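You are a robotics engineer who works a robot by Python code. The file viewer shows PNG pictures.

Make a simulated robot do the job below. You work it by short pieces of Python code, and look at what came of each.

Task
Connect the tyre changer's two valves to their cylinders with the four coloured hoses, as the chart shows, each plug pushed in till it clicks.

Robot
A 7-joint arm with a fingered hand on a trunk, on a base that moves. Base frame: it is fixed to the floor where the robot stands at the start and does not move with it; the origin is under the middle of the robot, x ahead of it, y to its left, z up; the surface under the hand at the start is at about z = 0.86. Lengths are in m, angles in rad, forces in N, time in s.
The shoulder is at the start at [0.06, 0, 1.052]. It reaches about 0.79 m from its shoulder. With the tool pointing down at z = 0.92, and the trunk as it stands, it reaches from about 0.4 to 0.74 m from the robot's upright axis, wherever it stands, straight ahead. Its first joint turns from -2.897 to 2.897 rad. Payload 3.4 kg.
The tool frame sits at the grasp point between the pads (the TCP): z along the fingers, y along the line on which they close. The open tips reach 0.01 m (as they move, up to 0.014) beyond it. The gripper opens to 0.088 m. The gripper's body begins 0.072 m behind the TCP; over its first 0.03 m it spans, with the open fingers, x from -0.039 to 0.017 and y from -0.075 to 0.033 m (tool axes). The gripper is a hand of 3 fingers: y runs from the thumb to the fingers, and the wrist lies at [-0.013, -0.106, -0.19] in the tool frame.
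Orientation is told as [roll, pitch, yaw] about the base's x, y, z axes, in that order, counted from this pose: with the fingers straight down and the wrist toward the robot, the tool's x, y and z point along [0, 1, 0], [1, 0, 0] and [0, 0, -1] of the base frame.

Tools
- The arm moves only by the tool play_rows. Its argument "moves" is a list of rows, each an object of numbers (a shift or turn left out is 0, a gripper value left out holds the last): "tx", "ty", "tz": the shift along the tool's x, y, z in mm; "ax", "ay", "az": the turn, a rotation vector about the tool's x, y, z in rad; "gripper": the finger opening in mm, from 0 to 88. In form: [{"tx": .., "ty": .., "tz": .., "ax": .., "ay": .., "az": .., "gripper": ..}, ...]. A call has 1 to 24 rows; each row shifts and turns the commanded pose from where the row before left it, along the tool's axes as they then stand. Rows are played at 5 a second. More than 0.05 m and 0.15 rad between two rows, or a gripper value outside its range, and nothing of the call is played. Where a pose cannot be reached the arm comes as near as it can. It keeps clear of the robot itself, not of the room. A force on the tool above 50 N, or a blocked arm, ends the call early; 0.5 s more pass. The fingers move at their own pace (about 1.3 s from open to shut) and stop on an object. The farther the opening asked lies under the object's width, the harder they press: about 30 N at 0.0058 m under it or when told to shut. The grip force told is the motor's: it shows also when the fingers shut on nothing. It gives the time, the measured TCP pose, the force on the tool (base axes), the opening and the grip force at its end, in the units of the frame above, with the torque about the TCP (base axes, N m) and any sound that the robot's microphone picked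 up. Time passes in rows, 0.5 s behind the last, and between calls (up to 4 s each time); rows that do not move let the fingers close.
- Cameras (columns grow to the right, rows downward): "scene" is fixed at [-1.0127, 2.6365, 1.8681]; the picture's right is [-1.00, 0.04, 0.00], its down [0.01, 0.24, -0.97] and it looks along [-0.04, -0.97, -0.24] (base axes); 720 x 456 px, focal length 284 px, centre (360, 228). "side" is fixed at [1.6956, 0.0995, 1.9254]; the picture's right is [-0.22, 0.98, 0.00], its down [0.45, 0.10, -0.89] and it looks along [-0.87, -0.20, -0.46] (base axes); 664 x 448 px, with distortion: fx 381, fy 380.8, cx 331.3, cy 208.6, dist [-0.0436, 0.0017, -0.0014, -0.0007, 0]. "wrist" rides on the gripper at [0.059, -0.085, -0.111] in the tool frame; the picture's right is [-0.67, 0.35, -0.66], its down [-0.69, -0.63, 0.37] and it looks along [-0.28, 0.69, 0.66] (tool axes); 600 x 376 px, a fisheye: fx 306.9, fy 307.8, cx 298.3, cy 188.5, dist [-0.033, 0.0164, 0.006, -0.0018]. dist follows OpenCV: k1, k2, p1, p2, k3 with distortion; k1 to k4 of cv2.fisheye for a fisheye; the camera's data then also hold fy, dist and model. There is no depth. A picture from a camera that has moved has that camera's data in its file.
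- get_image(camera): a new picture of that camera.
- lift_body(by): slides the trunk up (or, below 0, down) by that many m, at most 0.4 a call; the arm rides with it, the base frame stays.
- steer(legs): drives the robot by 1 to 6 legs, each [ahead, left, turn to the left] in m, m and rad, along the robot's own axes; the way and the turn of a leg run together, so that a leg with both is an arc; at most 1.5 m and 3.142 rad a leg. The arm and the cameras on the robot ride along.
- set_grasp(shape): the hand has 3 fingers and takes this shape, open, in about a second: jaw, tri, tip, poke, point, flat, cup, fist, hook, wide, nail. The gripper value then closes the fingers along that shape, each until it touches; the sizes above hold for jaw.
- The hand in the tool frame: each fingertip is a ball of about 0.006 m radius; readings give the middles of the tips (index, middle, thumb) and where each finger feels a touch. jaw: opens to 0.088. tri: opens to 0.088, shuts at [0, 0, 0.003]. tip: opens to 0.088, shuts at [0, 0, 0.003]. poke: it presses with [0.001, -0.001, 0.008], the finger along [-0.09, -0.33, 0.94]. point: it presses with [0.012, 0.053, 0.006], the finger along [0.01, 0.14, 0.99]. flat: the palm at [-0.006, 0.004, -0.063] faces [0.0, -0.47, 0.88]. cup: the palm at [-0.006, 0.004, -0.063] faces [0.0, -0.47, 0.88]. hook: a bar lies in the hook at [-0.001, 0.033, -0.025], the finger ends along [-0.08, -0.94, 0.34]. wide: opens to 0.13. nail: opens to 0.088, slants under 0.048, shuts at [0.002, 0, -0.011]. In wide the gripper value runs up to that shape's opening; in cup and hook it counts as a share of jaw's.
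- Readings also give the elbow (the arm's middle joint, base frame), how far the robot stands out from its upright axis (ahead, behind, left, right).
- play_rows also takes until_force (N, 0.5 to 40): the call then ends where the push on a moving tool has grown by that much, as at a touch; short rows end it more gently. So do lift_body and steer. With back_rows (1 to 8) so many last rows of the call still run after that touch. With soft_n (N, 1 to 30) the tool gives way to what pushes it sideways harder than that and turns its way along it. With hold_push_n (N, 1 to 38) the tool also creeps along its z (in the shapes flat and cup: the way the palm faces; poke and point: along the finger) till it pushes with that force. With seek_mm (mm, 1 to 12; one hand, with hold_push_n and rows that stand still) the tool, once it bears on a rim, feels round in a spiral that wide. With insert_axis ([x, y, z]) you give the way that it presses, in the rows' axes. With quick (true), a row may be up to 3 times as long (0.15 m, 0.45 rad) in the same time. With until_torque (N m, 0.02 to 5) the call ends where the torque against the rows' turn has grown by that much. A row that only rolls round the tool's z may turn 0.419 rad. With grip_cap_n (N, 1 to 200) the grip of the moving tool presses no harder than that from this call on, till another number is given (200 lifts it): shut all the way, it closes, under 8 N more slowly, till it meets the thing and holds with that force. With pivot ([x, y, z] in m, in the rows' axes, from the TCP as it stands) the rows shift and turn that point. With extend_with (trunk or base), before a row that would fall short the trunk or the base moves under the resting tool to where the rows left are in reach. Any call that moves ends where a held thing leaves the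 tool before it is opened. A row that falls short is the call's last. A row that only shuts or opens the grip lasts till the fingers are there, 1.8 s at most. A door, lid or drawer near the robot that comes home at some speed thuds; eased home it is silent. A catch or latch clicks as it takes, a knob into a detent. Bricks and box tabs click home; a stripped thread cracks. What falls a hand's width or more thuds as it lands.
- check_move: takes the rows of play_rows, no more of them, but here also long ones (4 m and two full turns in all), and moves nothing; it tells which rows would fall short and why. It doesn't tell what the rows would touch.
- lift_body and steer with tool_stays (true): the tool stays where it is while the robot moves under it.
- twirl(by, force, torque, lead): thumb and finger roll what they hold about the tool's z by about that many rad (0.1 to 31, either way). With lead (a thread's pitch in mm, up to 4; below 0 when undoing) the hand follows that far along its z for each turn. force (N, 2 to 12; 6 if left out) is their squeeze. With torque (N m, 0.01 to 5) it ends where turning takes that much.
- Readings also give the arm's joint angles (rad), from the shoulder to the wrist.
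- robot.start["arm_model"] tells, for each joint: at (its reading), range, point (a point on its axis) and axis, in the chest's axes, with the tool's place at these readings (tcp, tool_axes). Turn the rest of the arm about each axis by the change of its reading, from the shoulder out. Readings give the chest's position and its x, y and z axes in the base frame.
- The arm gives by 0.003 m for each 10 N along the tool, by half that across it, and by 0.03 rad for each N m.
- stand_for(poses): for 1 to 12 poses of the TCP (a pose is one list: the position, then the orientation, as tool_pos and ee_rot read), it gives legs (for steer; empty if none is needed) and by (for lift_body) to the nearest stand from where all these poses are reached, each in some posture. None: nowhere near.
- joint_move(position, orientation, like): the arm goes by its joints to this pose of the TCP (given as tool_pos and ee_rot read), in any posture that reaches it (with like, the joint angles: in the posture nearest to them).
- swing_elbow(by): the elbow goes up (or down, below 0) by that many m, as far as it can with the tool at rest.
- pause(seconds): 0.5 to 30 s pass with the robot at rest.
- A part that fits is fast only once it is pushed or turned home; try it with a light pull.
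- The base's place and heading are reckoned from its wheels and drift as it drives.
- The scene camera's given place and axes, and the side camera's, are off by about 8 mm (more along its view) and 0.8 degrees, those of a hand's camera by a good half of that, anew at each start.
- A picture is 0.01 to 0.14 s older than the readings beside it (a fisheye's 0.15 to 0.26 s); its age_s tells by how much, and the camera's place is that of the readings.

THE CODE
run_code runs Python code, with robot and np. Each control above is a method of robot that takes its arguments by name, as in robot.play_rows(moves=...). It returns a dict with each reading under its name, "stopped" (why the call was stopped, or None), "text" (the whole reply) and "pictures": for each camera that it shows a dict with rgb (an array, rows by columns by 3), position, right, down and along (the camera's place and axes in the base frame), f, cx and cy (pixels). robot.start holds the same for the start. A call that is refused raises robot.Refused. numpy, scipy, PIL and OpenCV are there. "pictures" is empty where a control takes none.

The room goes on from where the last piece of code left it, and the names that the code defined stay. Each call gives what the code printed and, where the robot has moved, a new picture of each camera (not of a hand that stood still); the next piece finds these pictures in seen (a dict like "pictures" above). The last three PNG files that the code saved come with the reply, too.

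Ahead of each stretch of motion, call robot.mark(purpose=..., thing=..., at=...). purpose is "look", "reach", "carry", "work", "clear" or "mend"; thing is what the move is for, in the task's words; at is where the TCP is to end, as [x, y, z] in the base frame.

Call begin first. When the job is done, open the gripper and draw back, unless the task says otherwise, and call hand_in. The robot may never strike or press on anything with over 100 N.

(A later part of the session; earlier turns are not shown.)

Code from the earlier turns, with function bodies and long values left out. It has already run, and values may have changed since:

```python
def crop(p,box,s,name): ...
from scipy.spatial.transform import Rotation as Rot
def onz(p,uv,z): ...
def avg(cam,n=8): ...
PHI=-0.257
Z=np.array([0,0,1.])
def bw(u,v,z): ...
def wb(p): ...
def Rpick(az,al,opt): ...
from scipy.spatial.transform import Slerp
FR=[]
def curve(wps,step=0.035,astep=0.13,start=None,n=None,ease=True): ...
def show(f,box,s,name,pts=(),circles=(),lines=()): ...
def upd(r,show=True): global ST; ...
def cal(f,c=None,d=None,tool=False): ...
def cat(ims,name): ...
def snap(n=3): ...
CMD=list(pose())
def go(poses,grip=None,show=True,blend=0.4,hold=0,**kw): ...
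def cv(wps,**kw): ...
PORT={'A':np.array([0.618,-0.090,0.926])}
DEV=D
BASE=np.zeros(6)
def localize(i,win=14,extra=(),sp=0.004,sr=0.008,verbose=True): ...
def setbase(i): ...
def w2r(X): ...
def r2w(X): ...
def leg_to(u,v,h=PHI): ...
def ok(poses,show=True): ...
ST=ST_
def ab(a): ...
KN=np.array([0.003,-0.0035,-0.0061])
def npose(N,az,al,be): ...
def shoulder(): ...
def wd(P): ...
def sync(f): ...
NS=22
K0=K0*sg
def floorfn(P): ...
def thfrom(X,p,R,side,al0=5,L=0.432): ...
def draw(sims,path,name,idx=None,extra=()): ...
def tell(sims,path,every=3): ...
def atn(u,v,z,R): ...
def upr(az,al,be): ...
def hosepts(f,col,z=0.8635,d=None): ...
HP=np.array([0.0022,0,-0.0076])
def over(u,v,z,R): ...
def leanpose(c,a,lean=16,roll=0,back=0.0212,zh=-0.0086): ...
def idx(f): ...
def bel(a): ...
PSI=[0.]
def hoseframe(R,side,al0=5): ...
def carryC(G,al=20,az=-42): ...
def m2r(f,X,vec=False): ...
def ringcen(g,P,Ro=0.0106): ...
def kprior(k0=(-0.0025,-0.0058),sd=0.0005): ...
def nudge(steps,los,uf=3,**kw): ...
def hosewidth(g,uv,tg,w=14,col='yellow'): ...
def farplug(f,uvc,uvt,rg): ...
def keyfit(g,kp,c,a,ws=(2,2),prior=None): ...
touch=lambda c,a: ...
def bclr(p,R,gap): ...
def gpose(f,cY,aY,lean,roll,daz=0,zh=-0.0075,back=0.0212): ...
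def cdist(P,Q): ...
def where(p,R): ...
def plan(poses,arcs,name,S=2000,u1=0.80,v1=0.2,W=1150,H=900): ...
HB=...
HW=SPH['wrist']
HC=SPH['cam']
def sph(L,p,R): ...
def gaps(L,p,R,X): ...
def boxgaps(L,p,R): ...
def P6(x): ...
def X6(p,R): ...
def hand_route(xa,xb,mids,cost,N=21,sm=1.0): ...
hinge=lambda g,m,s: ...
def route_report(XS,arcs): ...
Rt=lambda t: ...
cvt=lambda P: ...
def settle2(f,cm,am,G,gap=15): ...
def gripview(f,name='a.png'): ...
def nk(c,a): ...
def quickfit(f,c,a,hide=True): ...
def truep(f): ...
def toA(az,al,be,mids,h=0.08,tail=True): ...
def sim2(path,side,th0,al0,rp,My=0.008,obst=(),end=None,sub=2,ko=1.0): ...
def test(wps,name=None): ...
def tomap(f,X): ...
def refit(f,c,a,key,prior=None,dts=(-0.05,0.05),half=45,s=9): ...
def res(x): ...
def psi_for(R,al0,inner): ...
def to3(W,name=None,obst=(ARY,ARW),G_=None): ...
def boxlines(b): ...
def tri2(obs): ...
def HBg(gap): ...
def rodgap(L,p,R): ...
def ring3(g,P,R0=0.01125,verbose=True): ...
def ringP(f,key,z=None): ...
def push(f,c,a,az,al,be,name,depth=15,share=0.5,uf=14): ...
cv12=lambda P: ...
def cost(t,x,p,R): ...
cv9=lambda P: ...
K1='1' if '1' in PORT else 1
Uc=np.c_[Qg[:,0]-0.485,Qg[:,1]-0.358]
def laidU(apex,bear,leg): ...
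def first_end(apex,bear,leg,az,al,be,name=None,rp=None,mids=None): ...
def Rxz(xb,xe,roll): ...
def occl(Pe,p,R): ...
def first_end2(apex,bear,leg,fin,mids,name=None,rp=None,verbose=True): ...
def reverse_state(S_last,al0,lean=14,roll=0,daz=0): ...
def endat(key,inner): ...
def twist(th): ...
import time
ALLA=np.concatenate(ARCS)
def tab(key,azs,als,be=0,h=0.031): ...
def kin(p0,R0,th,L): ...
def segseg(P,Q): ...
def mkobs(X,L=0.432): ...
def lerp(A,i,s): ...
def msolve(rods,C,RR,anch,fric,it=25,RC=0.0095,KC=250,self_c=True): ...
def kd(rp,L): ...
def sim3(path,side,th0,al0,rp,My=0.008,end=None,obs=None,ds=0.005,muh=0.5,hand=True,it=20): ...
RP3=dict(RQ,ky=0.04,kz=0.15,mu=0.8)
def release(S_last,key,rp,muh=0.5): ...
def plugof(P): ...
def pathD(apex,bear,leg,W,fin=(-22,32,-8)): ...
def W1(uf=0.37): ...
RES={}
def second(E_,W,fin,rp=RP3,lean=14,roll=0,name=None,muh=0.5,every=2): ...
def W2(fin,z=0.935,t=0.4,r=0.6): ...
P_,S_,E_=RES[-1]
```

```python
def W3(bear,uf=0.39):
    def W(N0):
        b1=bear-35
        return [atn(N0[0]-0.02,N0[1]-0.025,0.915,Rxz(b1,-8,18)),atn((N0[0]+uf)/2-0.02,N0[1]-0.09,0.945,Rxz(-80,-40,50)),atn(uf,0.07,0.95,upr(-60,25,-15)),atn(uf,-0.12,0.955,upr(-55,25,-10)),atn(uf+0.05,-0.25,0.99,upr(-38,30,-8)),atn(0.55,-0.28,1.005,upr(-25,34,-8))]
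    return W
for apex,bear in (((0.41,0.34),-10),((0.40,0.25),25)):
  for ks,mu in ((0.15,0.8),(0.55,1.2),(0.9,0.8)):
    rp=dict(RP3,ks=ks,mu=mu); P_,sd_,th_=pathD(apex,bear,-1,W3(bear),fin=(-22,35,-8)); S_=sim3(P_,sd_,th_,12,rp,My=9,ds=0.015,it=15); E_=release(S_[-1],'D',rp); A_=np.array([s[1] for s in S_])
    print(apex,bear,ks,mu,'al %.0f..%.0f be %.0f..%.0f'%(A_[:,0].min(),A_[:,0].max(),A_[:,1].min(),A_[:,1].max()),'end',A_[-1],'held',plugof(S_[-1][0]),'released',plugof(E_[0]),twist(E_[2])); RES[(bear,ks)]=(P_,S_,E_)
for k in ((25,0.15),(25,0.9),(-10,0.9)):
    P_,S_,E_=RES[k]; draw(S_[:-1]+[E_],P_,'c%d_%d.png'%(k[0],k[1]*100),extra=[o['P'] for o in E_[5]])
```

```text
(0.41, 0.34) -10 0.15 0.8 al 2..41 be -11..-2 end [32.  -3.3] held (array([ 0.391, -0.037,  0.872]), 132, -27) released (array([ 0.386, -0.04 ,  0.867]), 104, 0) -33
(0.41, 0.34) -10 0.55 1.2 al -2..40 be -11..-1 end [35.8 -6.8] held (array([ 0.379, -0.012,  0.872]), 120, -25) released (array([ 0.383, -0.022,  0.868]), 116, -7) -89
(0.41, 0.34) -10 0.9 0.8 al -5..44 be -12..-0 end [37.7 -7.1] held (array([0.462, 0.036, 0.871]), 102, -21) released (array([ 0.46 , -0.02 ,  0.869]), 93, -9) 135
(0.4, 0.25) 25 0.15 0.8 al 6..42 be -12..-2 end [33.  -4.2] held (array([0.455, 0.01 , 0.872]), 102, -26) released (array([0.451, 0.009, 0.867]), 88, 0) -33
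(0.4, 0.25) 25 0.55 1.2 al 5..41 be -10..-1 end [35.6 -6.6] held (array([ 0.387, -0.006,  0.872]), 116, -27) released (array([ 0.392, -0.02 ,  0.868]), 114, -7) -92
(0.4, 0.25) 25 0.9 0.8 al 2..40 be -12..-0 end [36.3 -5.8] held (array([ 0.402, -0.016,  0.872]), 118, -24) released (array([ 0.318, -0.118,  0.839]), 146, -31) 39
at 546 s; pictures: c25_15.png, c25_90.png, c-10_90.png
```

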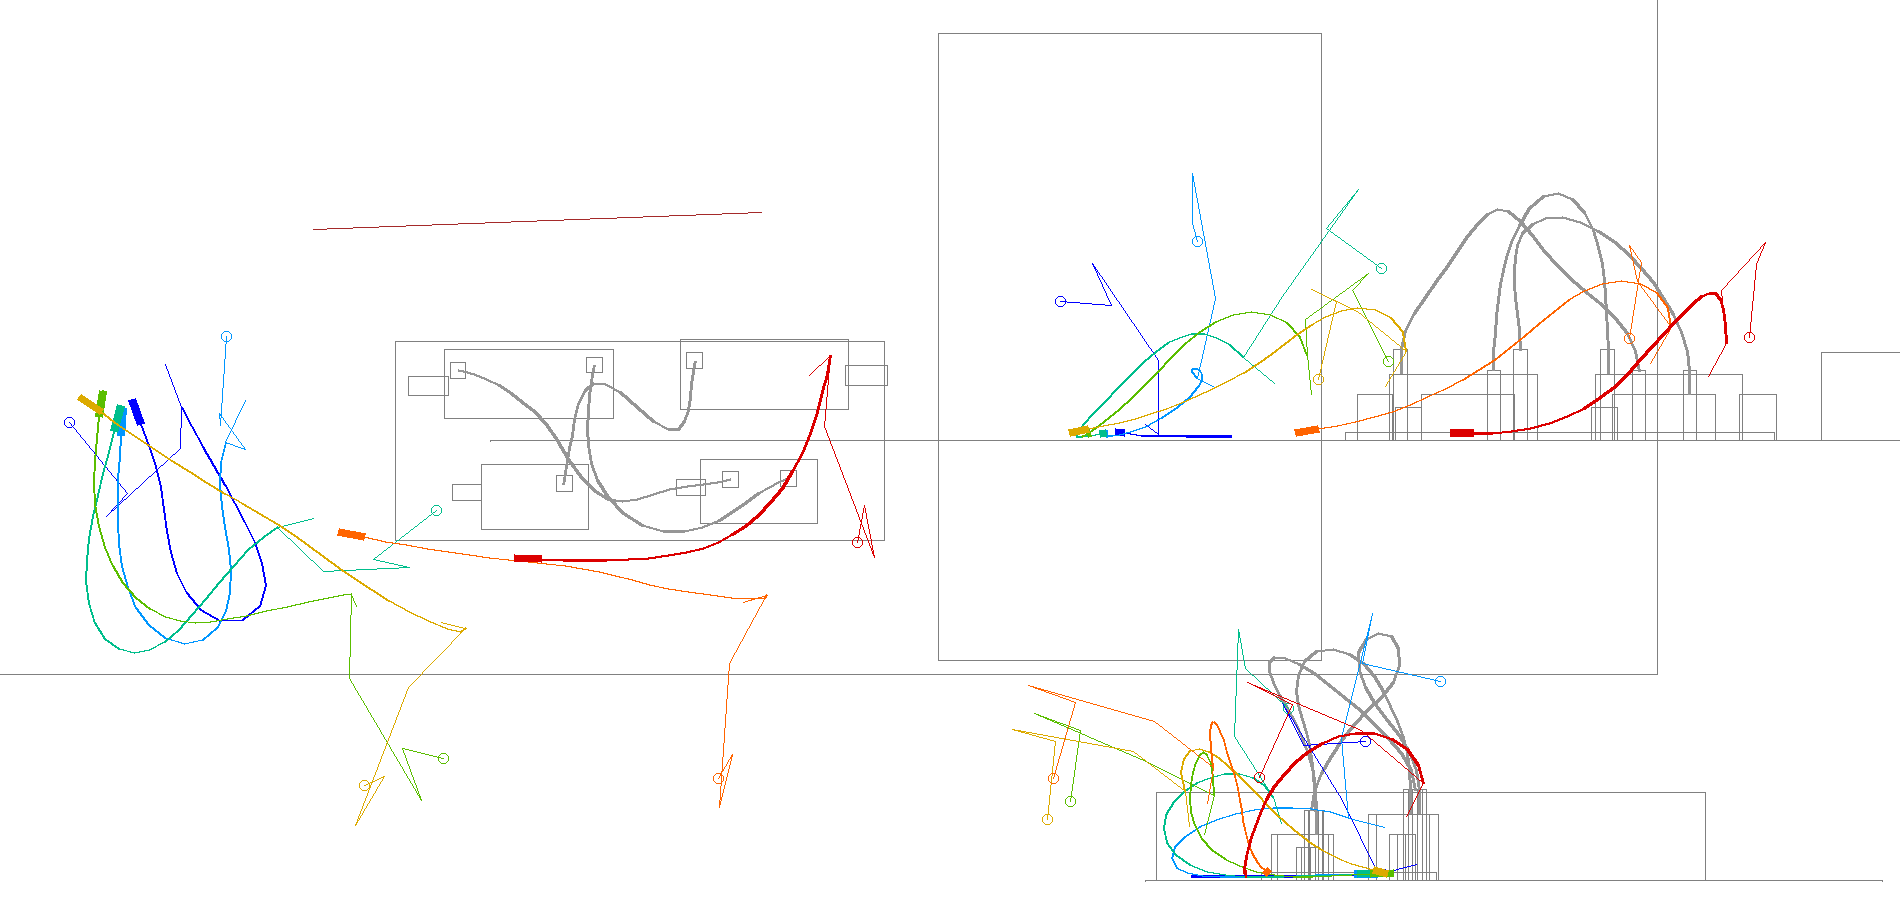

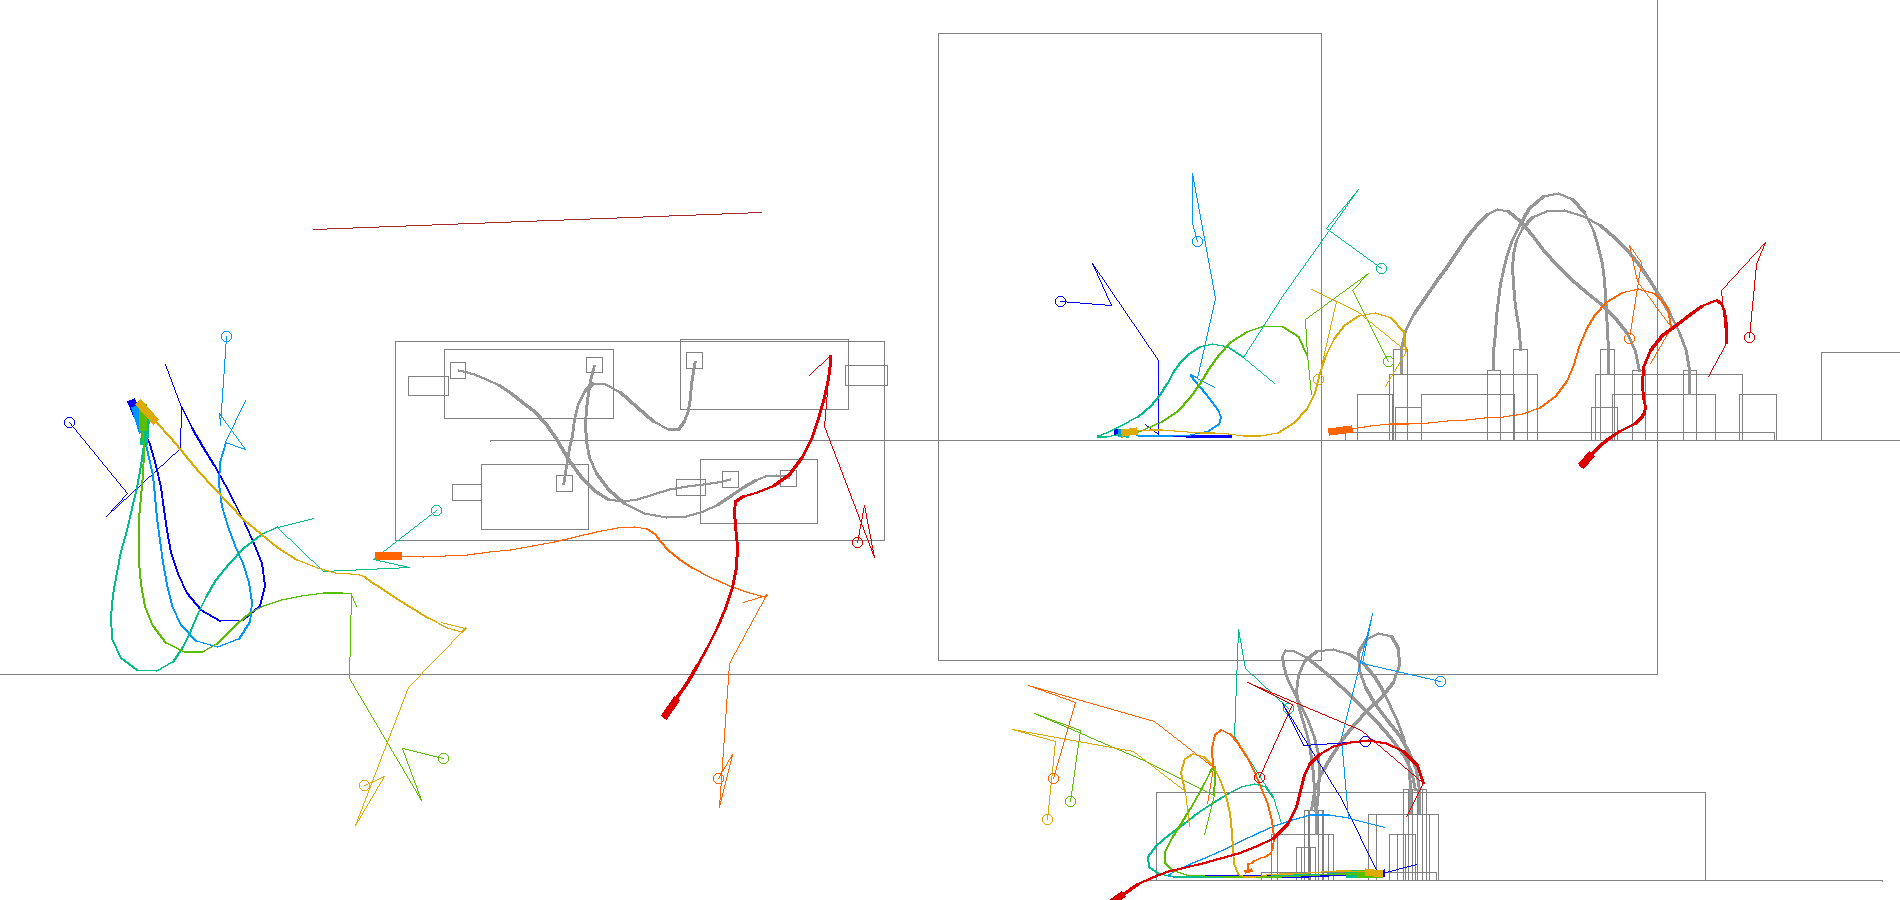

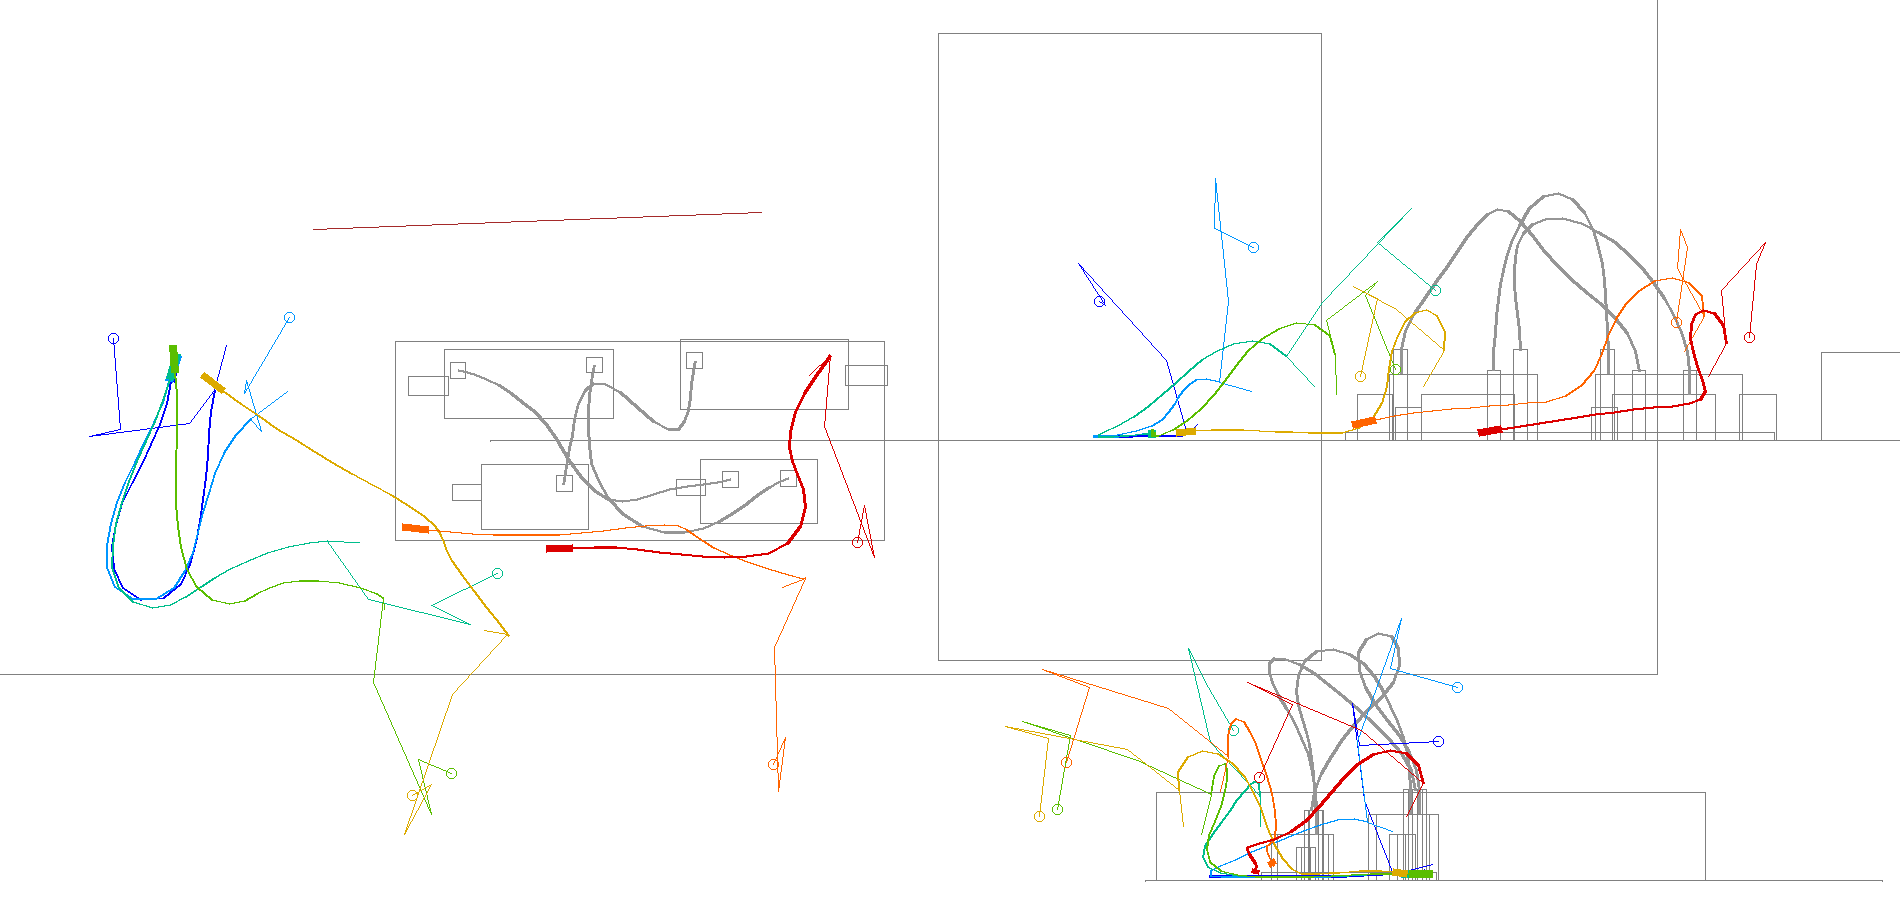

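```python
print(ST['trunk travel left (down, up)'],ST['robot x, y, heading'],ST['joint angles'],wb(r2w(shoulder())),ST['finger_gap'])
where(*CMD)
RA=Rpick(PHI-BASE[5]+np.radians(85),0,2)
T1=atn(0.395,-0.015,1.115,RA); s_=Slerp([0,1],Rot.from_matrix([CMD[1],RA]))
P1=cv([atn(0.392,-0.10,1.02,s_(0.35).as_matrix()),T1],step=0.04,astep=0.14)
print(len(P1),ok(P1),wd(P1),[int(gaps(HB+HC+HW,*w,ALLA).min()*1e3) for w in P1],[int(boxgaps(HB+HC+HW,*w).min()*1e3) for w in P1])
print(leg_to(0.04,-0.22))
x,y,h=ST['robot x, y, heading']; b0=wb(r2w(np.array([x,y,0]))); print(b0,np.degrees(h+BASE[5]-PHI))
d=bw(0.04-b0[0],-0.22-b0[1],0)
print([int(gaps(HB+HC+HW,T1[0]+d*t,T1[1],ALLA).min()*1e3) for t in np.linspace(0,1,11)])
G_=over(0.7255,-0.300,0.8635,RA); where(*G_); print(np.round(boxgaps(HB+HC+HW,*G_)*1e3),gaps(HB+HC+HW,*G_,ALLA).min(),HP)
```

```text
[-0.524, 0.066] [-0.0377, 0.0992, -0.257] [2.251, -0.764, 1.967, 2.314, -2.45, 0.515, 2.152] [-0.00186343  0.08644139  1.0496    ] 0.0192
nail [ 0.397 -0.139  0.953]; idx1 [ 0.42  -0.125  0.96 ]; idx2 [ 0.429 -0.103  0.969]; knuck [ 0.42  -0.078  0.986]; body [ 0.387 -0.07   0.996]; thumb [ 0.37  -0.118  0.961]; wr0 [ 0.315 -0.018  1.015]; wrist [0.288 0.023 1.03 ]; cam [ 0.308 -0.013  0.937]; camb [0.292 0.007 0.944]; 
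10 True [295, 297, 306, 318, 332, 348, 365, 380, 394, 399] [72, 65, 54, 49, 50, 56, 65, 76, 87, 93] [84, 111, 131, 146, 160, 172, 183, 194, 205, 210]
[0.10171014072680637, -0.3064322938416679, -0.001000368457534484]
[-0.0618634   0.08638137  0.        ] 0.05731689057473805
[93, 72, 54, 44, 45, 54, 70, 90, 111, 135, 159]
nail [ 0.722 -0.299  0.862]; idx1 [ 0.745 -0.301  0.878]; idx2 [ 0.756 -0.301  0.901]; knuck [ 0.747 -0.307  0.931]; body [ 0.714 -0.312  0.943]; thumb [ 0.696 -0.298  0.886]; wr0 [ 0.644 -0.308  1.001]; wrist [ 0.619 -0.306  1.046]; cam [ 0.639 -0.234  0.976]; camb [ 0.623 -0.233  0.998]; 
[ 1.  9. 23. 38.  2.  6. 33. 27. 32. 16. 17. 19. 13. 32. 28. 50. 61. 27.
 55.] 0.07083245746713804 [ 0.0022  0.     -0.0076]
at 546 s; pictures: scene, wrist, side
```

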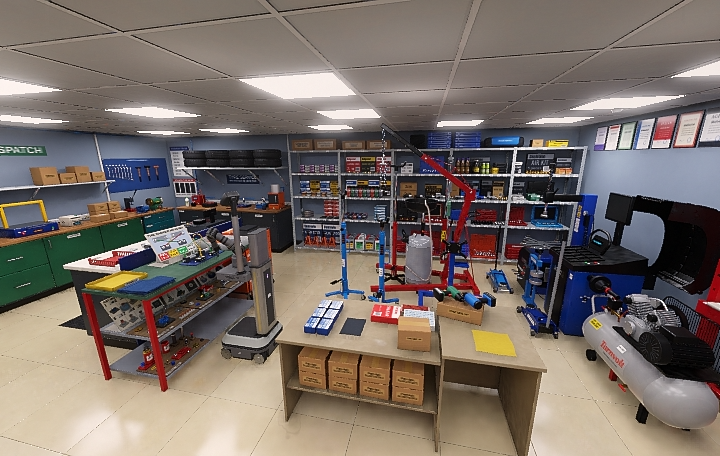

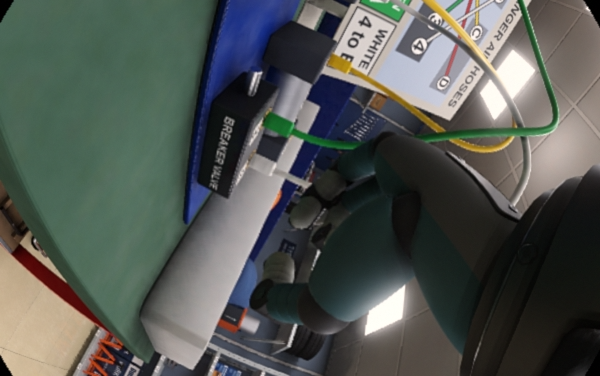

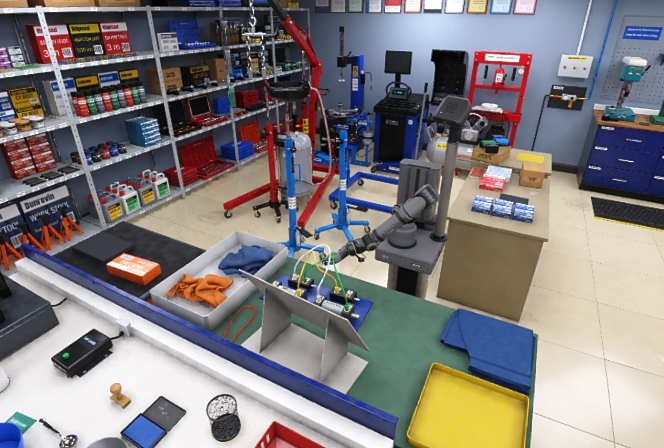

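```python
robot.mark(purpose='reach',thing='red hose',at=[float(x) for x in G_[0]])
r=go(P1,grip=22,show=False); print(r['stopped'],r['contact_force'])
if not r['stopped']:
    r=upd(robot.steer(legs=[leg_to(0.04,-0.22)])); 
f=snap(3); sync(f); d=localize(idx(f)); F113=f
where(*CMD); print(wb(r2w(shoulder())))
```

```text
at [ 0.3796 -0.1209  1.1087] off mm [-0.9 -1.5 -0.2] rot [-0.003  0.001 -0.001]
None [1.3, 0.4, -0.2]
time_s: 552.2
tool_pos: [0.4015, -0.4445, 1.1077]
ee_rot: [-0.006, 0.001, -0.34]
contact_force: [0.1, 0.6, 0.5]
moment: [-0.02, -0.03, 0.0]
finger_gap: 0.023
grasp_force: 0.1
fingertips: [[0.0019, 0.0175, -0.0109], [-0.0069, -0.0039, -0.0406], [0.0027, -0.0185, -0.0126]]
joint angles: [1.745, -0.41, 1.117, 1.862, -2.344, -0.965, 2.377]
elbow: [0.1058, -0.1756, 1.2966]
robot x, y, heading: [-0.0173, -0.2264, -0.249]
chest position: [-0.0173, -0.2282, 1.0509]
localized 143 inl 139 med px 0.16 dev [ 4.4  1.9  0.9  0.8 -1.2  5.7] sd [0.9 0.9 0.7 1.6 1.8 2.7] extra []
nail [ 0.497 -0.325  1.114]; idx1 [ 0.52  -0.327  1.13 ]; idx2 [ 0.53  -0.326  1.153]; knuck [ 0.522 -0.333  1.183]; body [ 0.489 -0.338  1.195]; thumb [ 0.47  -0.324  1.138]; wr0 [ 0.419 -0.334  1.253]; wrist [ 0.393 -0.332  1.298]; cam [ 0.413 -0.26   1.228]; camb [ 0.397 -0.259  1.25 ]; 
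[ 0.10093504 -0.22269693  1.0509    ]
at 552 s; pictures: scene, wrist, side
```

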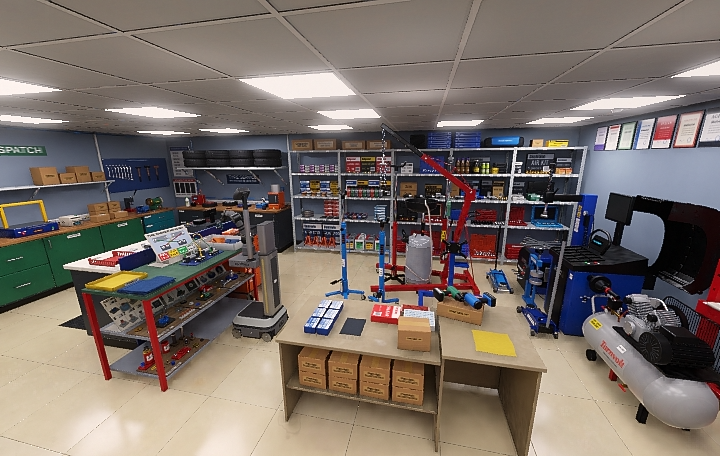

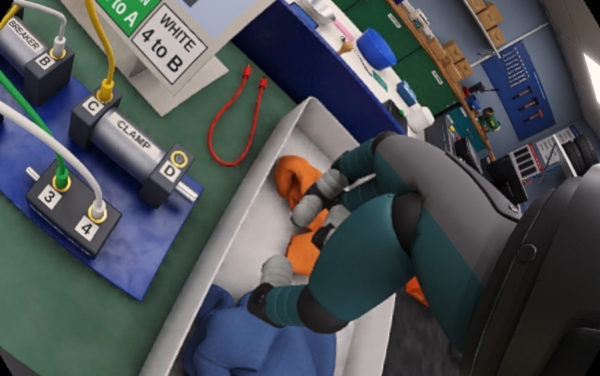

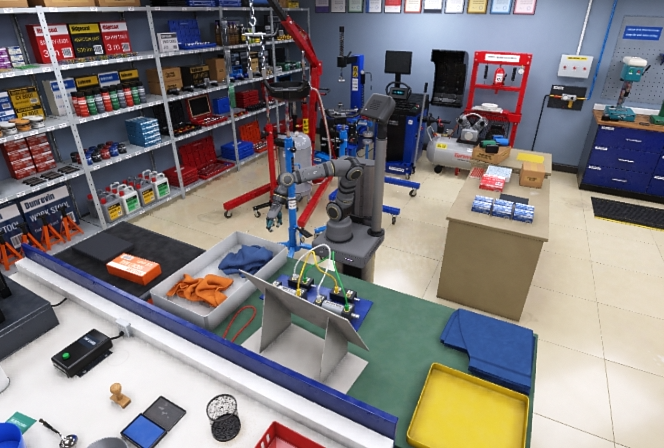

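```python
setbase(idx(f)); g=cal(f,d=DEV[idx(f)])
H=hosepts(f,'red',d=DEV[idx(f)]); H=H[(H[:,0]>0.68)&(H[:,0]<1.0)&(H[:,1]>-0.36)&(H[:,1]<-0.2)]
for v in np.arange(-0.335,-0.265,0.005):
    m=(np.abs(H[:,1]-v)<0.0025)&(H[:,0]<0.77)
    if m.sum(): print('%.3f %.4f %d'%(v,H[m,0].mean(),m.sum()),end=' | ')
print()
for uv in ((141,372),(200,270),(250,185),(282,122)): print(np.round(wb(onz(g,uv,0.949)),3),end=' ')
print(); print(np.round(wb(onz(g,(193,198),0.898)),3))
X,Xh=ring3(g,PORT['D']); print(np.round(wb(X),4),np.round(wb(Xh),4),np.round(wb(PORT['D']),4))
show(g,(120,40,320,240),5,'a.png',pts=[PORT['D'],bw(0.7255,-0.3,0.8635)],lines=[[bw(u,-0.356,0.949) for u in np.linspace(0.4,0.9,12)]])
```

```text
-0.335 0.7534 42 | -0.330 0.7367 18 | -0.325 0.7290 12 | -0.320 0.7251 12 | -0.315 0.7231 10 | -0.310 0.7213 10 | -0.305 0.7212 12 | -0.300 0.7217 11 | -0.295 0.7233 13 | -0.290 0.7263 13 | -0.285 0.7310 17 | -0.280 0.7361 15 | -0.275 0.7456 21 | -0.270 0.7568 28 | -0.265 0.7642 13 | 
[ 0.415 -0.337  0.949] [ 0.531 -0.343  0.949] [ 0.655 -0.346  0.949] [ 0.786 -0.339  0.949] 
[ 0.621 -0.305  0.898]
ring at map height [-0.1  0.7  0. ] r 11.87 rms 0.16 n 64 -> by size [-10.9   0.6  15.5]
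[ 0.6213 -0.2607  0.9425] [ 0.6321 -0.2606  0.927 ] [ 0.6322 -0.2613  0.927 ]
at 552 s; pictures: a.png
```

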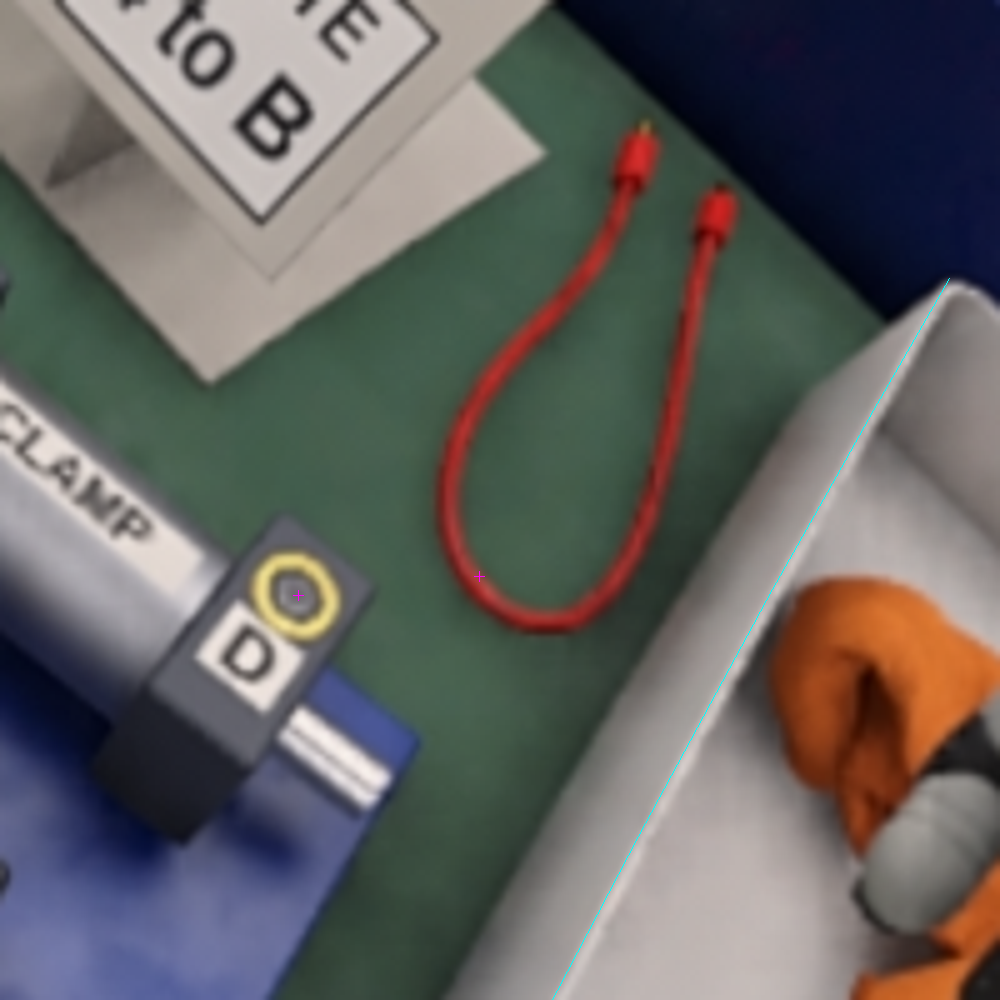

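```python
RA=Rpick(PHI-BASE[5]+np.radians(82),np.radians(-2),2)
G_=over(0.7217,-0.300,0.8635,RA); Hh=(G_[0]+Z*0.03,RA)
P1=cv([atn(0.63,-0.305,1.03,RA),atn(0.71,-0.300,0.94,RA),Hh],step=0.04)
print(len(P1),ok(P1+[G_]),wd(P1),[int(gaps(HB+HC+HW,*w,ALLA).min()*1e3) for w in P1],[int(boxgaps(HB+HC+HW,*w).min()*1e3) for w in P1])
if ok(P1+[G_]):
    r=go(P1,hold=1)
    f=snap(3); sync(f); d=localize(idx(f)); F114=f
    H=hosepts(f,'red',d=d); H=H[(H[:,0]>0.68)&(H[:,0]<1.0)&(H[:,1]>-0.36)&(H[:,1]<-0.2)]
    for v in np.arange(-0.32,-0.275,0.005):
        m=(np.abs(H[:,1]-v)<0.0025)&(H[:,0]<0.75)
        if m.sum(): print('%.3f %.4f %d'%(v,H[m,0].mean(),m.sum()),end=' | ')
```

```text
10 True [404, 417, 432, 447, 463, 482, 499, 512, 516, 517] [153, 141, 130, 116, 99, 88, 84, 79, 69, 65] [160, 144, 127, 108, 89, 72, 57, 44, 33, 24]
time_s: 555.5
contact_force: [-0.4, 0.7, 0.1]
moment: [-0.01, -0.03, 0.01]
finger_gap: 0.023
grasp_force: 0.0
fingertips: [[0.0019, 0.0175, -0.0109], [-0.0069, -0.0039, -0.0406], [0.0027, -0.0185, -0.0126]]
joint angles: [2.744, -1.176, 2.073, 1.159, -1.806, -0.737, 2.513]
elbow: [0.2869, -0.2382, 1.1362]
at [ 0.6155 -0.478   0.8865] off mm [-0.6  1.   0.6] rot [ 0.003 -0.001  0.001]
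too few landmarks
-0.310 0.7213 25 | -0.305 0.7208 71 | -0.300 0.7217 81 | -0.295 0.7236 93 | -0.290 0.7267 107 | -0.285 0.7313 120 | -0.280 0.7375 137 |
at 556 s; pictures: scene, wrist, side
```

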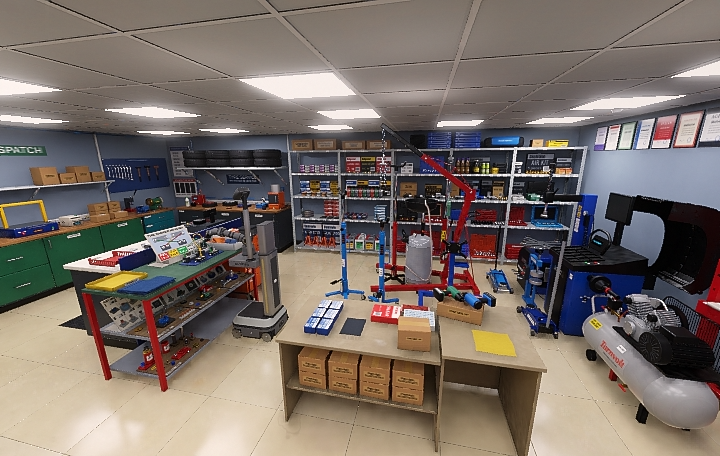

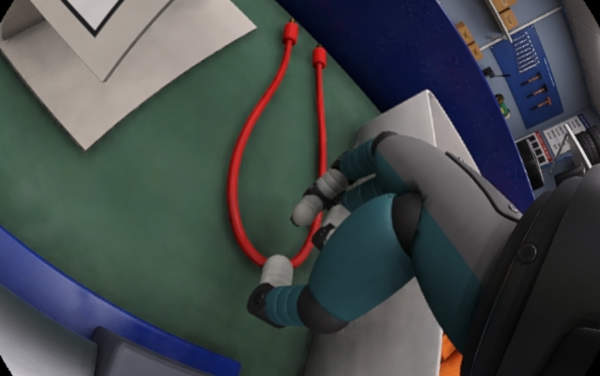

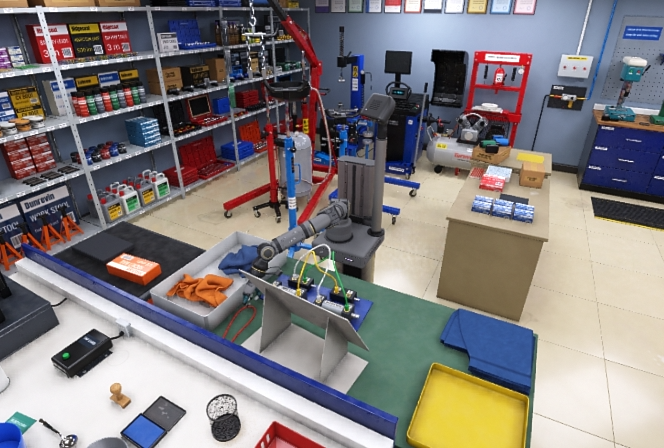

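```python
P1=[(G_[0]+Z*h,G_[1]) for h in (0.022,0.012,0.005,0.001,-0.001)]
r=go(P1,grip=[18,16,16,16,16],until_force=3)
r=go([tuple(CMD)]*4,grip=0,grip_cap_n=7,hold_push_n=2)
f=snap(3); F115=f; gripview(f); where(*CMD)
```

```text
time_s: 557.4
contact_force: [1.2, 0.0, 2.7]
moment: [0.0, 0.01, -0.01]
finger_gap: 0.0167
grasp_force: 0.0
fingertips: [[0.0016, 0.0137, -0.0123], [-0.0066, -0.0022, -0.0398], [0.0014, -0.0143, -0.011]]
touch: [[0.0043, 0.0115, -0.0048], -, -]
joint angles: [2.752, -1.229, 2.101, 1.157, -1.754, -0.684, 2.475]
elbow: [0.2935, -0.238, 1.124]
at [ 0.6171 -0.4799  0.8564] off mm [ 1.  -0.9  1.4] rot [-0.006  0.001  0.003]
time_s: 558.9
contact_force: [1.6, 0.5, 3.2]
mean force: [0.87, -0.09, 3.36]
moment: [0.04, 0.01, -0.03]
finger_gap: 0.0011
grasp_force: 6.5
fingertips: [[0.0026, 0.0059, -0.0097], [-0.0071, -0.002, -0.0417], [0.0018, -0.0097, -0.0113]]
touch: [[0.0067, 0.0031, -0.0038], -, -]
joint angles: [2.754, -1.23, 2.1, 1.155, -1.754, -0.688, 2.477]
elbow: [0.2921, -0.2376, 1.123]
at [ 0.6163 -0.4808  0.8573] off mm [ 0.2 -1.8  2.4] rot [-0.005 -0.002  0.001]
nail [ 0.719 -0.3    0.863]; idx1 [ 0.742 -0.303  0.879]; idx2 [ 0.752 -0.303  0.902]; knuck [ 0.744 -0.307  0.932]; body [ 0.711 -0.31   0.945]; thumb [ 0.693 -0.297  0.887]; wr0 [ 0.641 -0.3    1.002]; wrist [ 0.616 -0.295  1.047]; cam [ 0.639 -0.227  0.975]; camb [ 0.624 -0.224  0.997];
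at 559 s; pictures: scene, wrist, side, a.png
```

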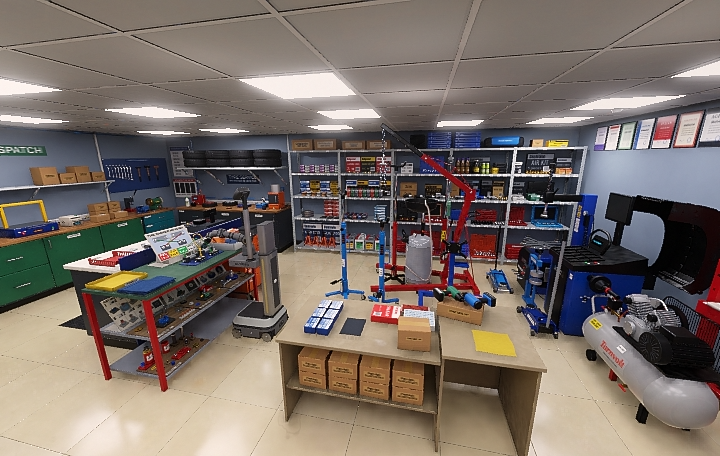

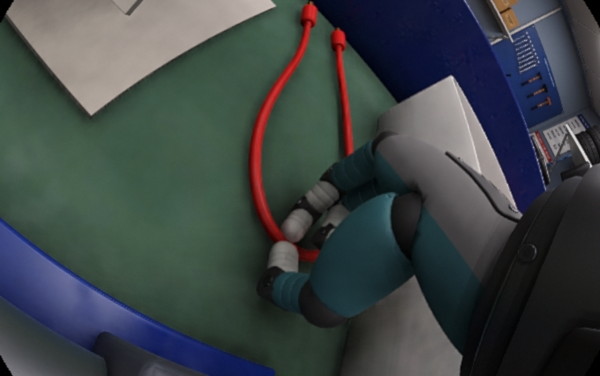

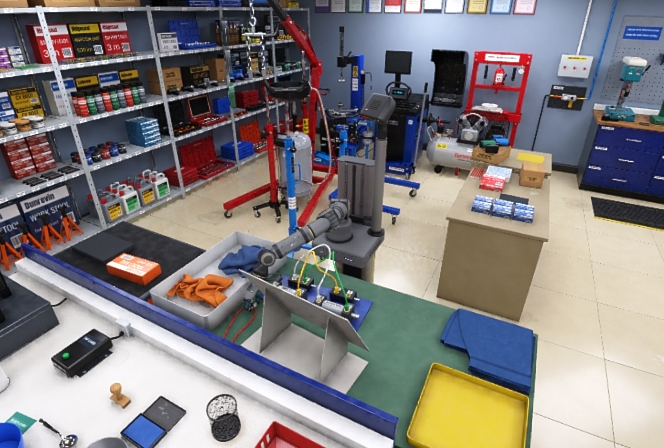

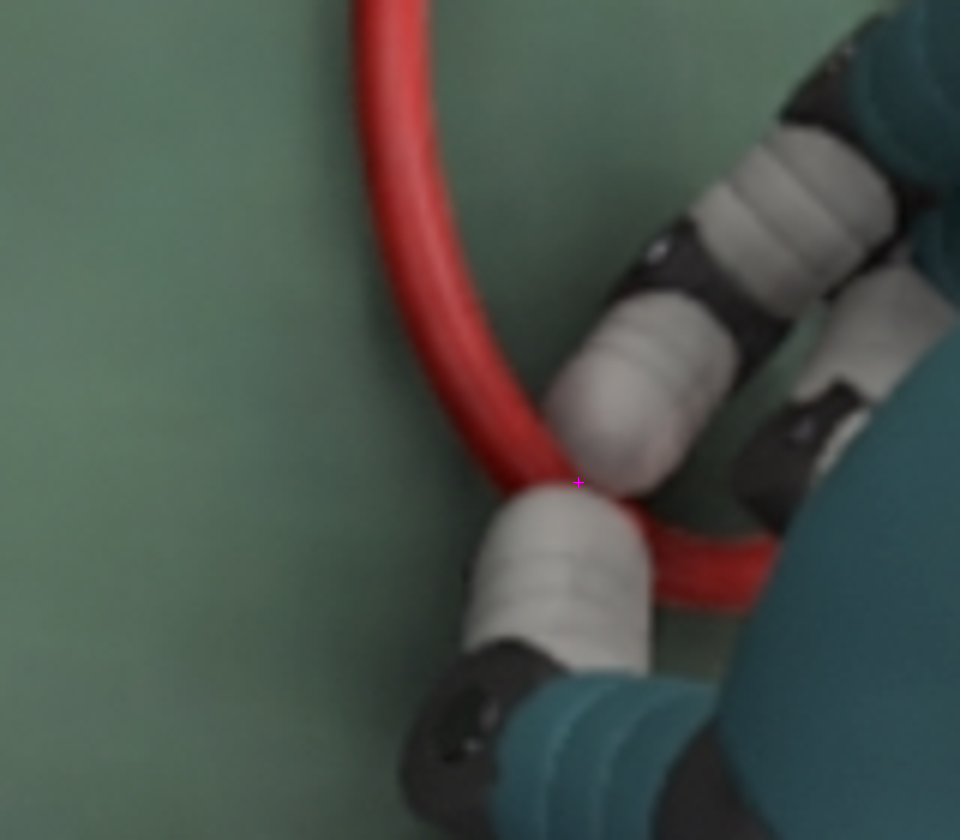

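```python
RA=CMD[1].copy()
P1=[(CMD[0]+Z*0.006,RA),(CMD[0]+Z*0.014,RA)]
P1+=curve([atn(0.715,-0.298,0.97,RA),atn(0.695,-0.295,1.08,RA),atn(0.645,-0.29,1.195,RA)],start=P1[-1],step=0.026)
print(len(P1),ok(P1),wd(P1))
if ok(P1):
    robot.mark(purpose='carry',thing='red hose',at=[float(x) for x in P1[-1][0]])
    r=go(P1,grip=0,grip_cap_n=7.5)
    ps=avg('side',4); crop(ps,(190,180,350,350),6,'s.png')
```

```text
16 True [516, 516, 517, 517, 519, 522, 525, 527, 530, 533, 537, 540, 543, 546, 548, 549]
time_s: 562.7
contact_force: [-0.3, -0.6, -0.4]
moment: [-0.01, 0.01, 0.02]
finger_gap: 0.0003
grasp_force: 7.3
fingertips: [[0.0026, 0.0059, -0.0097], [-0.0069, -0.0029, -0.0487], [0.0018, -0.0097, -0.0113]]
joint angles: [2.717, -0.794, 1.696, 0.831, -2.072, -1.367, 2.794]
elbow: [0.2302, -0.2442, 1.2319]
at [ 0.5497 -0.4495  1.186 ] off mm [ 2.1  2.  -3. ] rot [-0.     0.002  0.001]
at 563 s; pictures: scene, wrist, side, s.png
```

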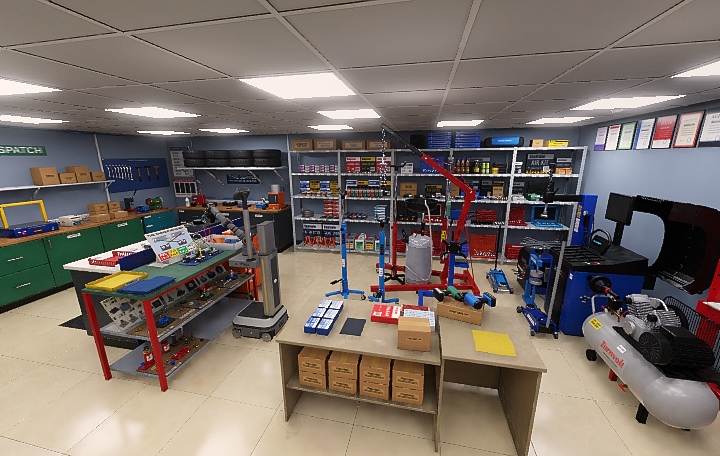

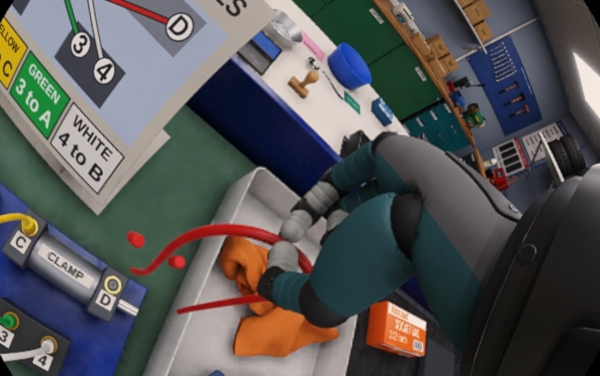

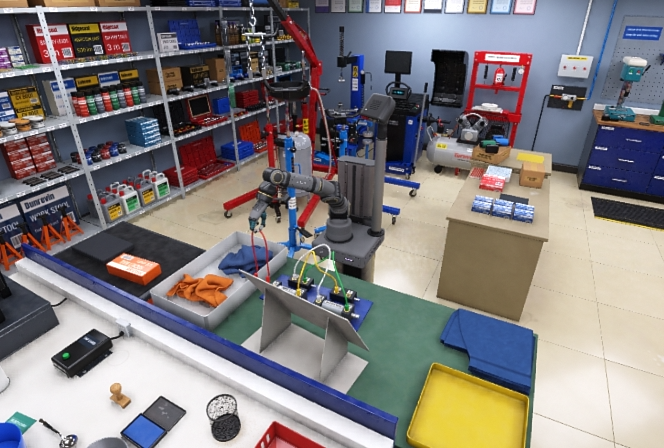

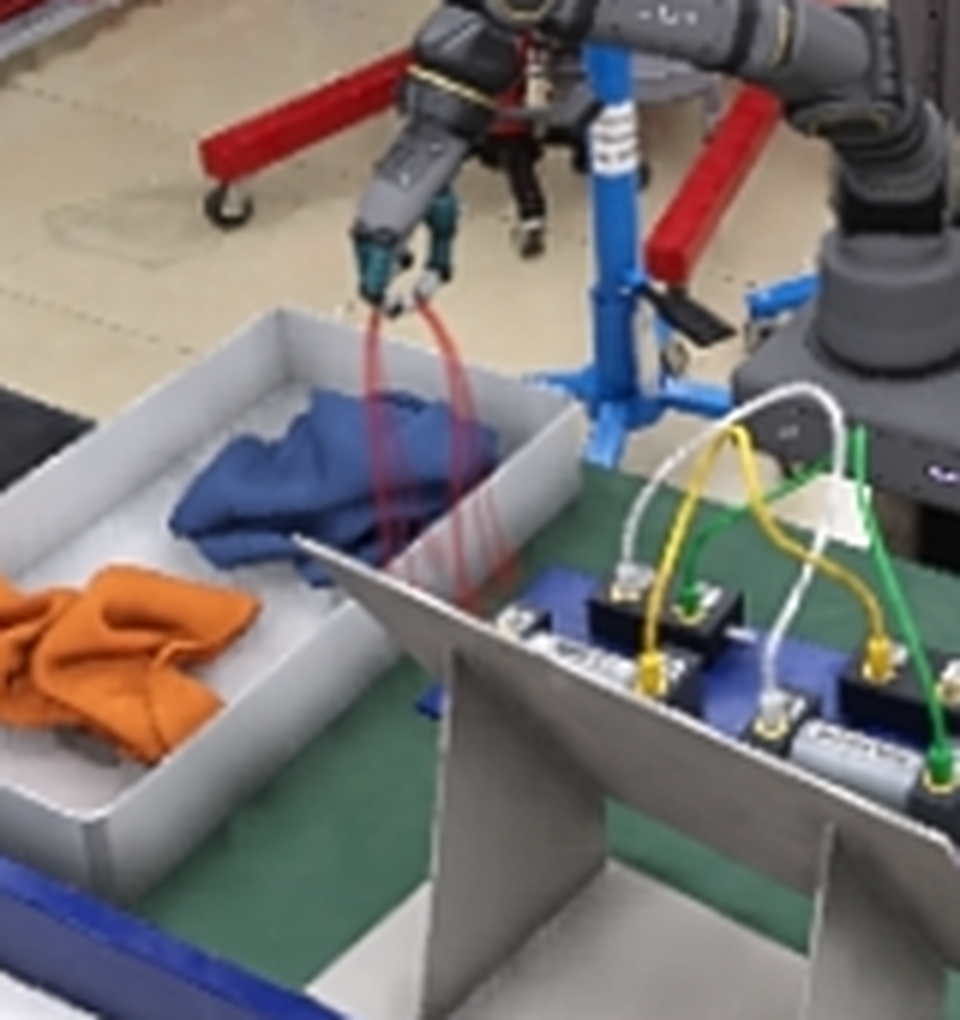

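```python
ims=[]
for k in range(3):
    w=robot.get_image(camera='wrist'); print(w.get('time_s'),end=' '); ims.append(crop(w['pictures']['wrist'],(80,170,340,350),3,'t.png'))
cat(ims,'a.png')
ps=avg('side',3); crop(ps,(190,180,350,350),6,'s.png')
f=snap(2); F116=f; sync(f)
```

```text
None None None
at 570 s; pictures: t.png, s.png
```

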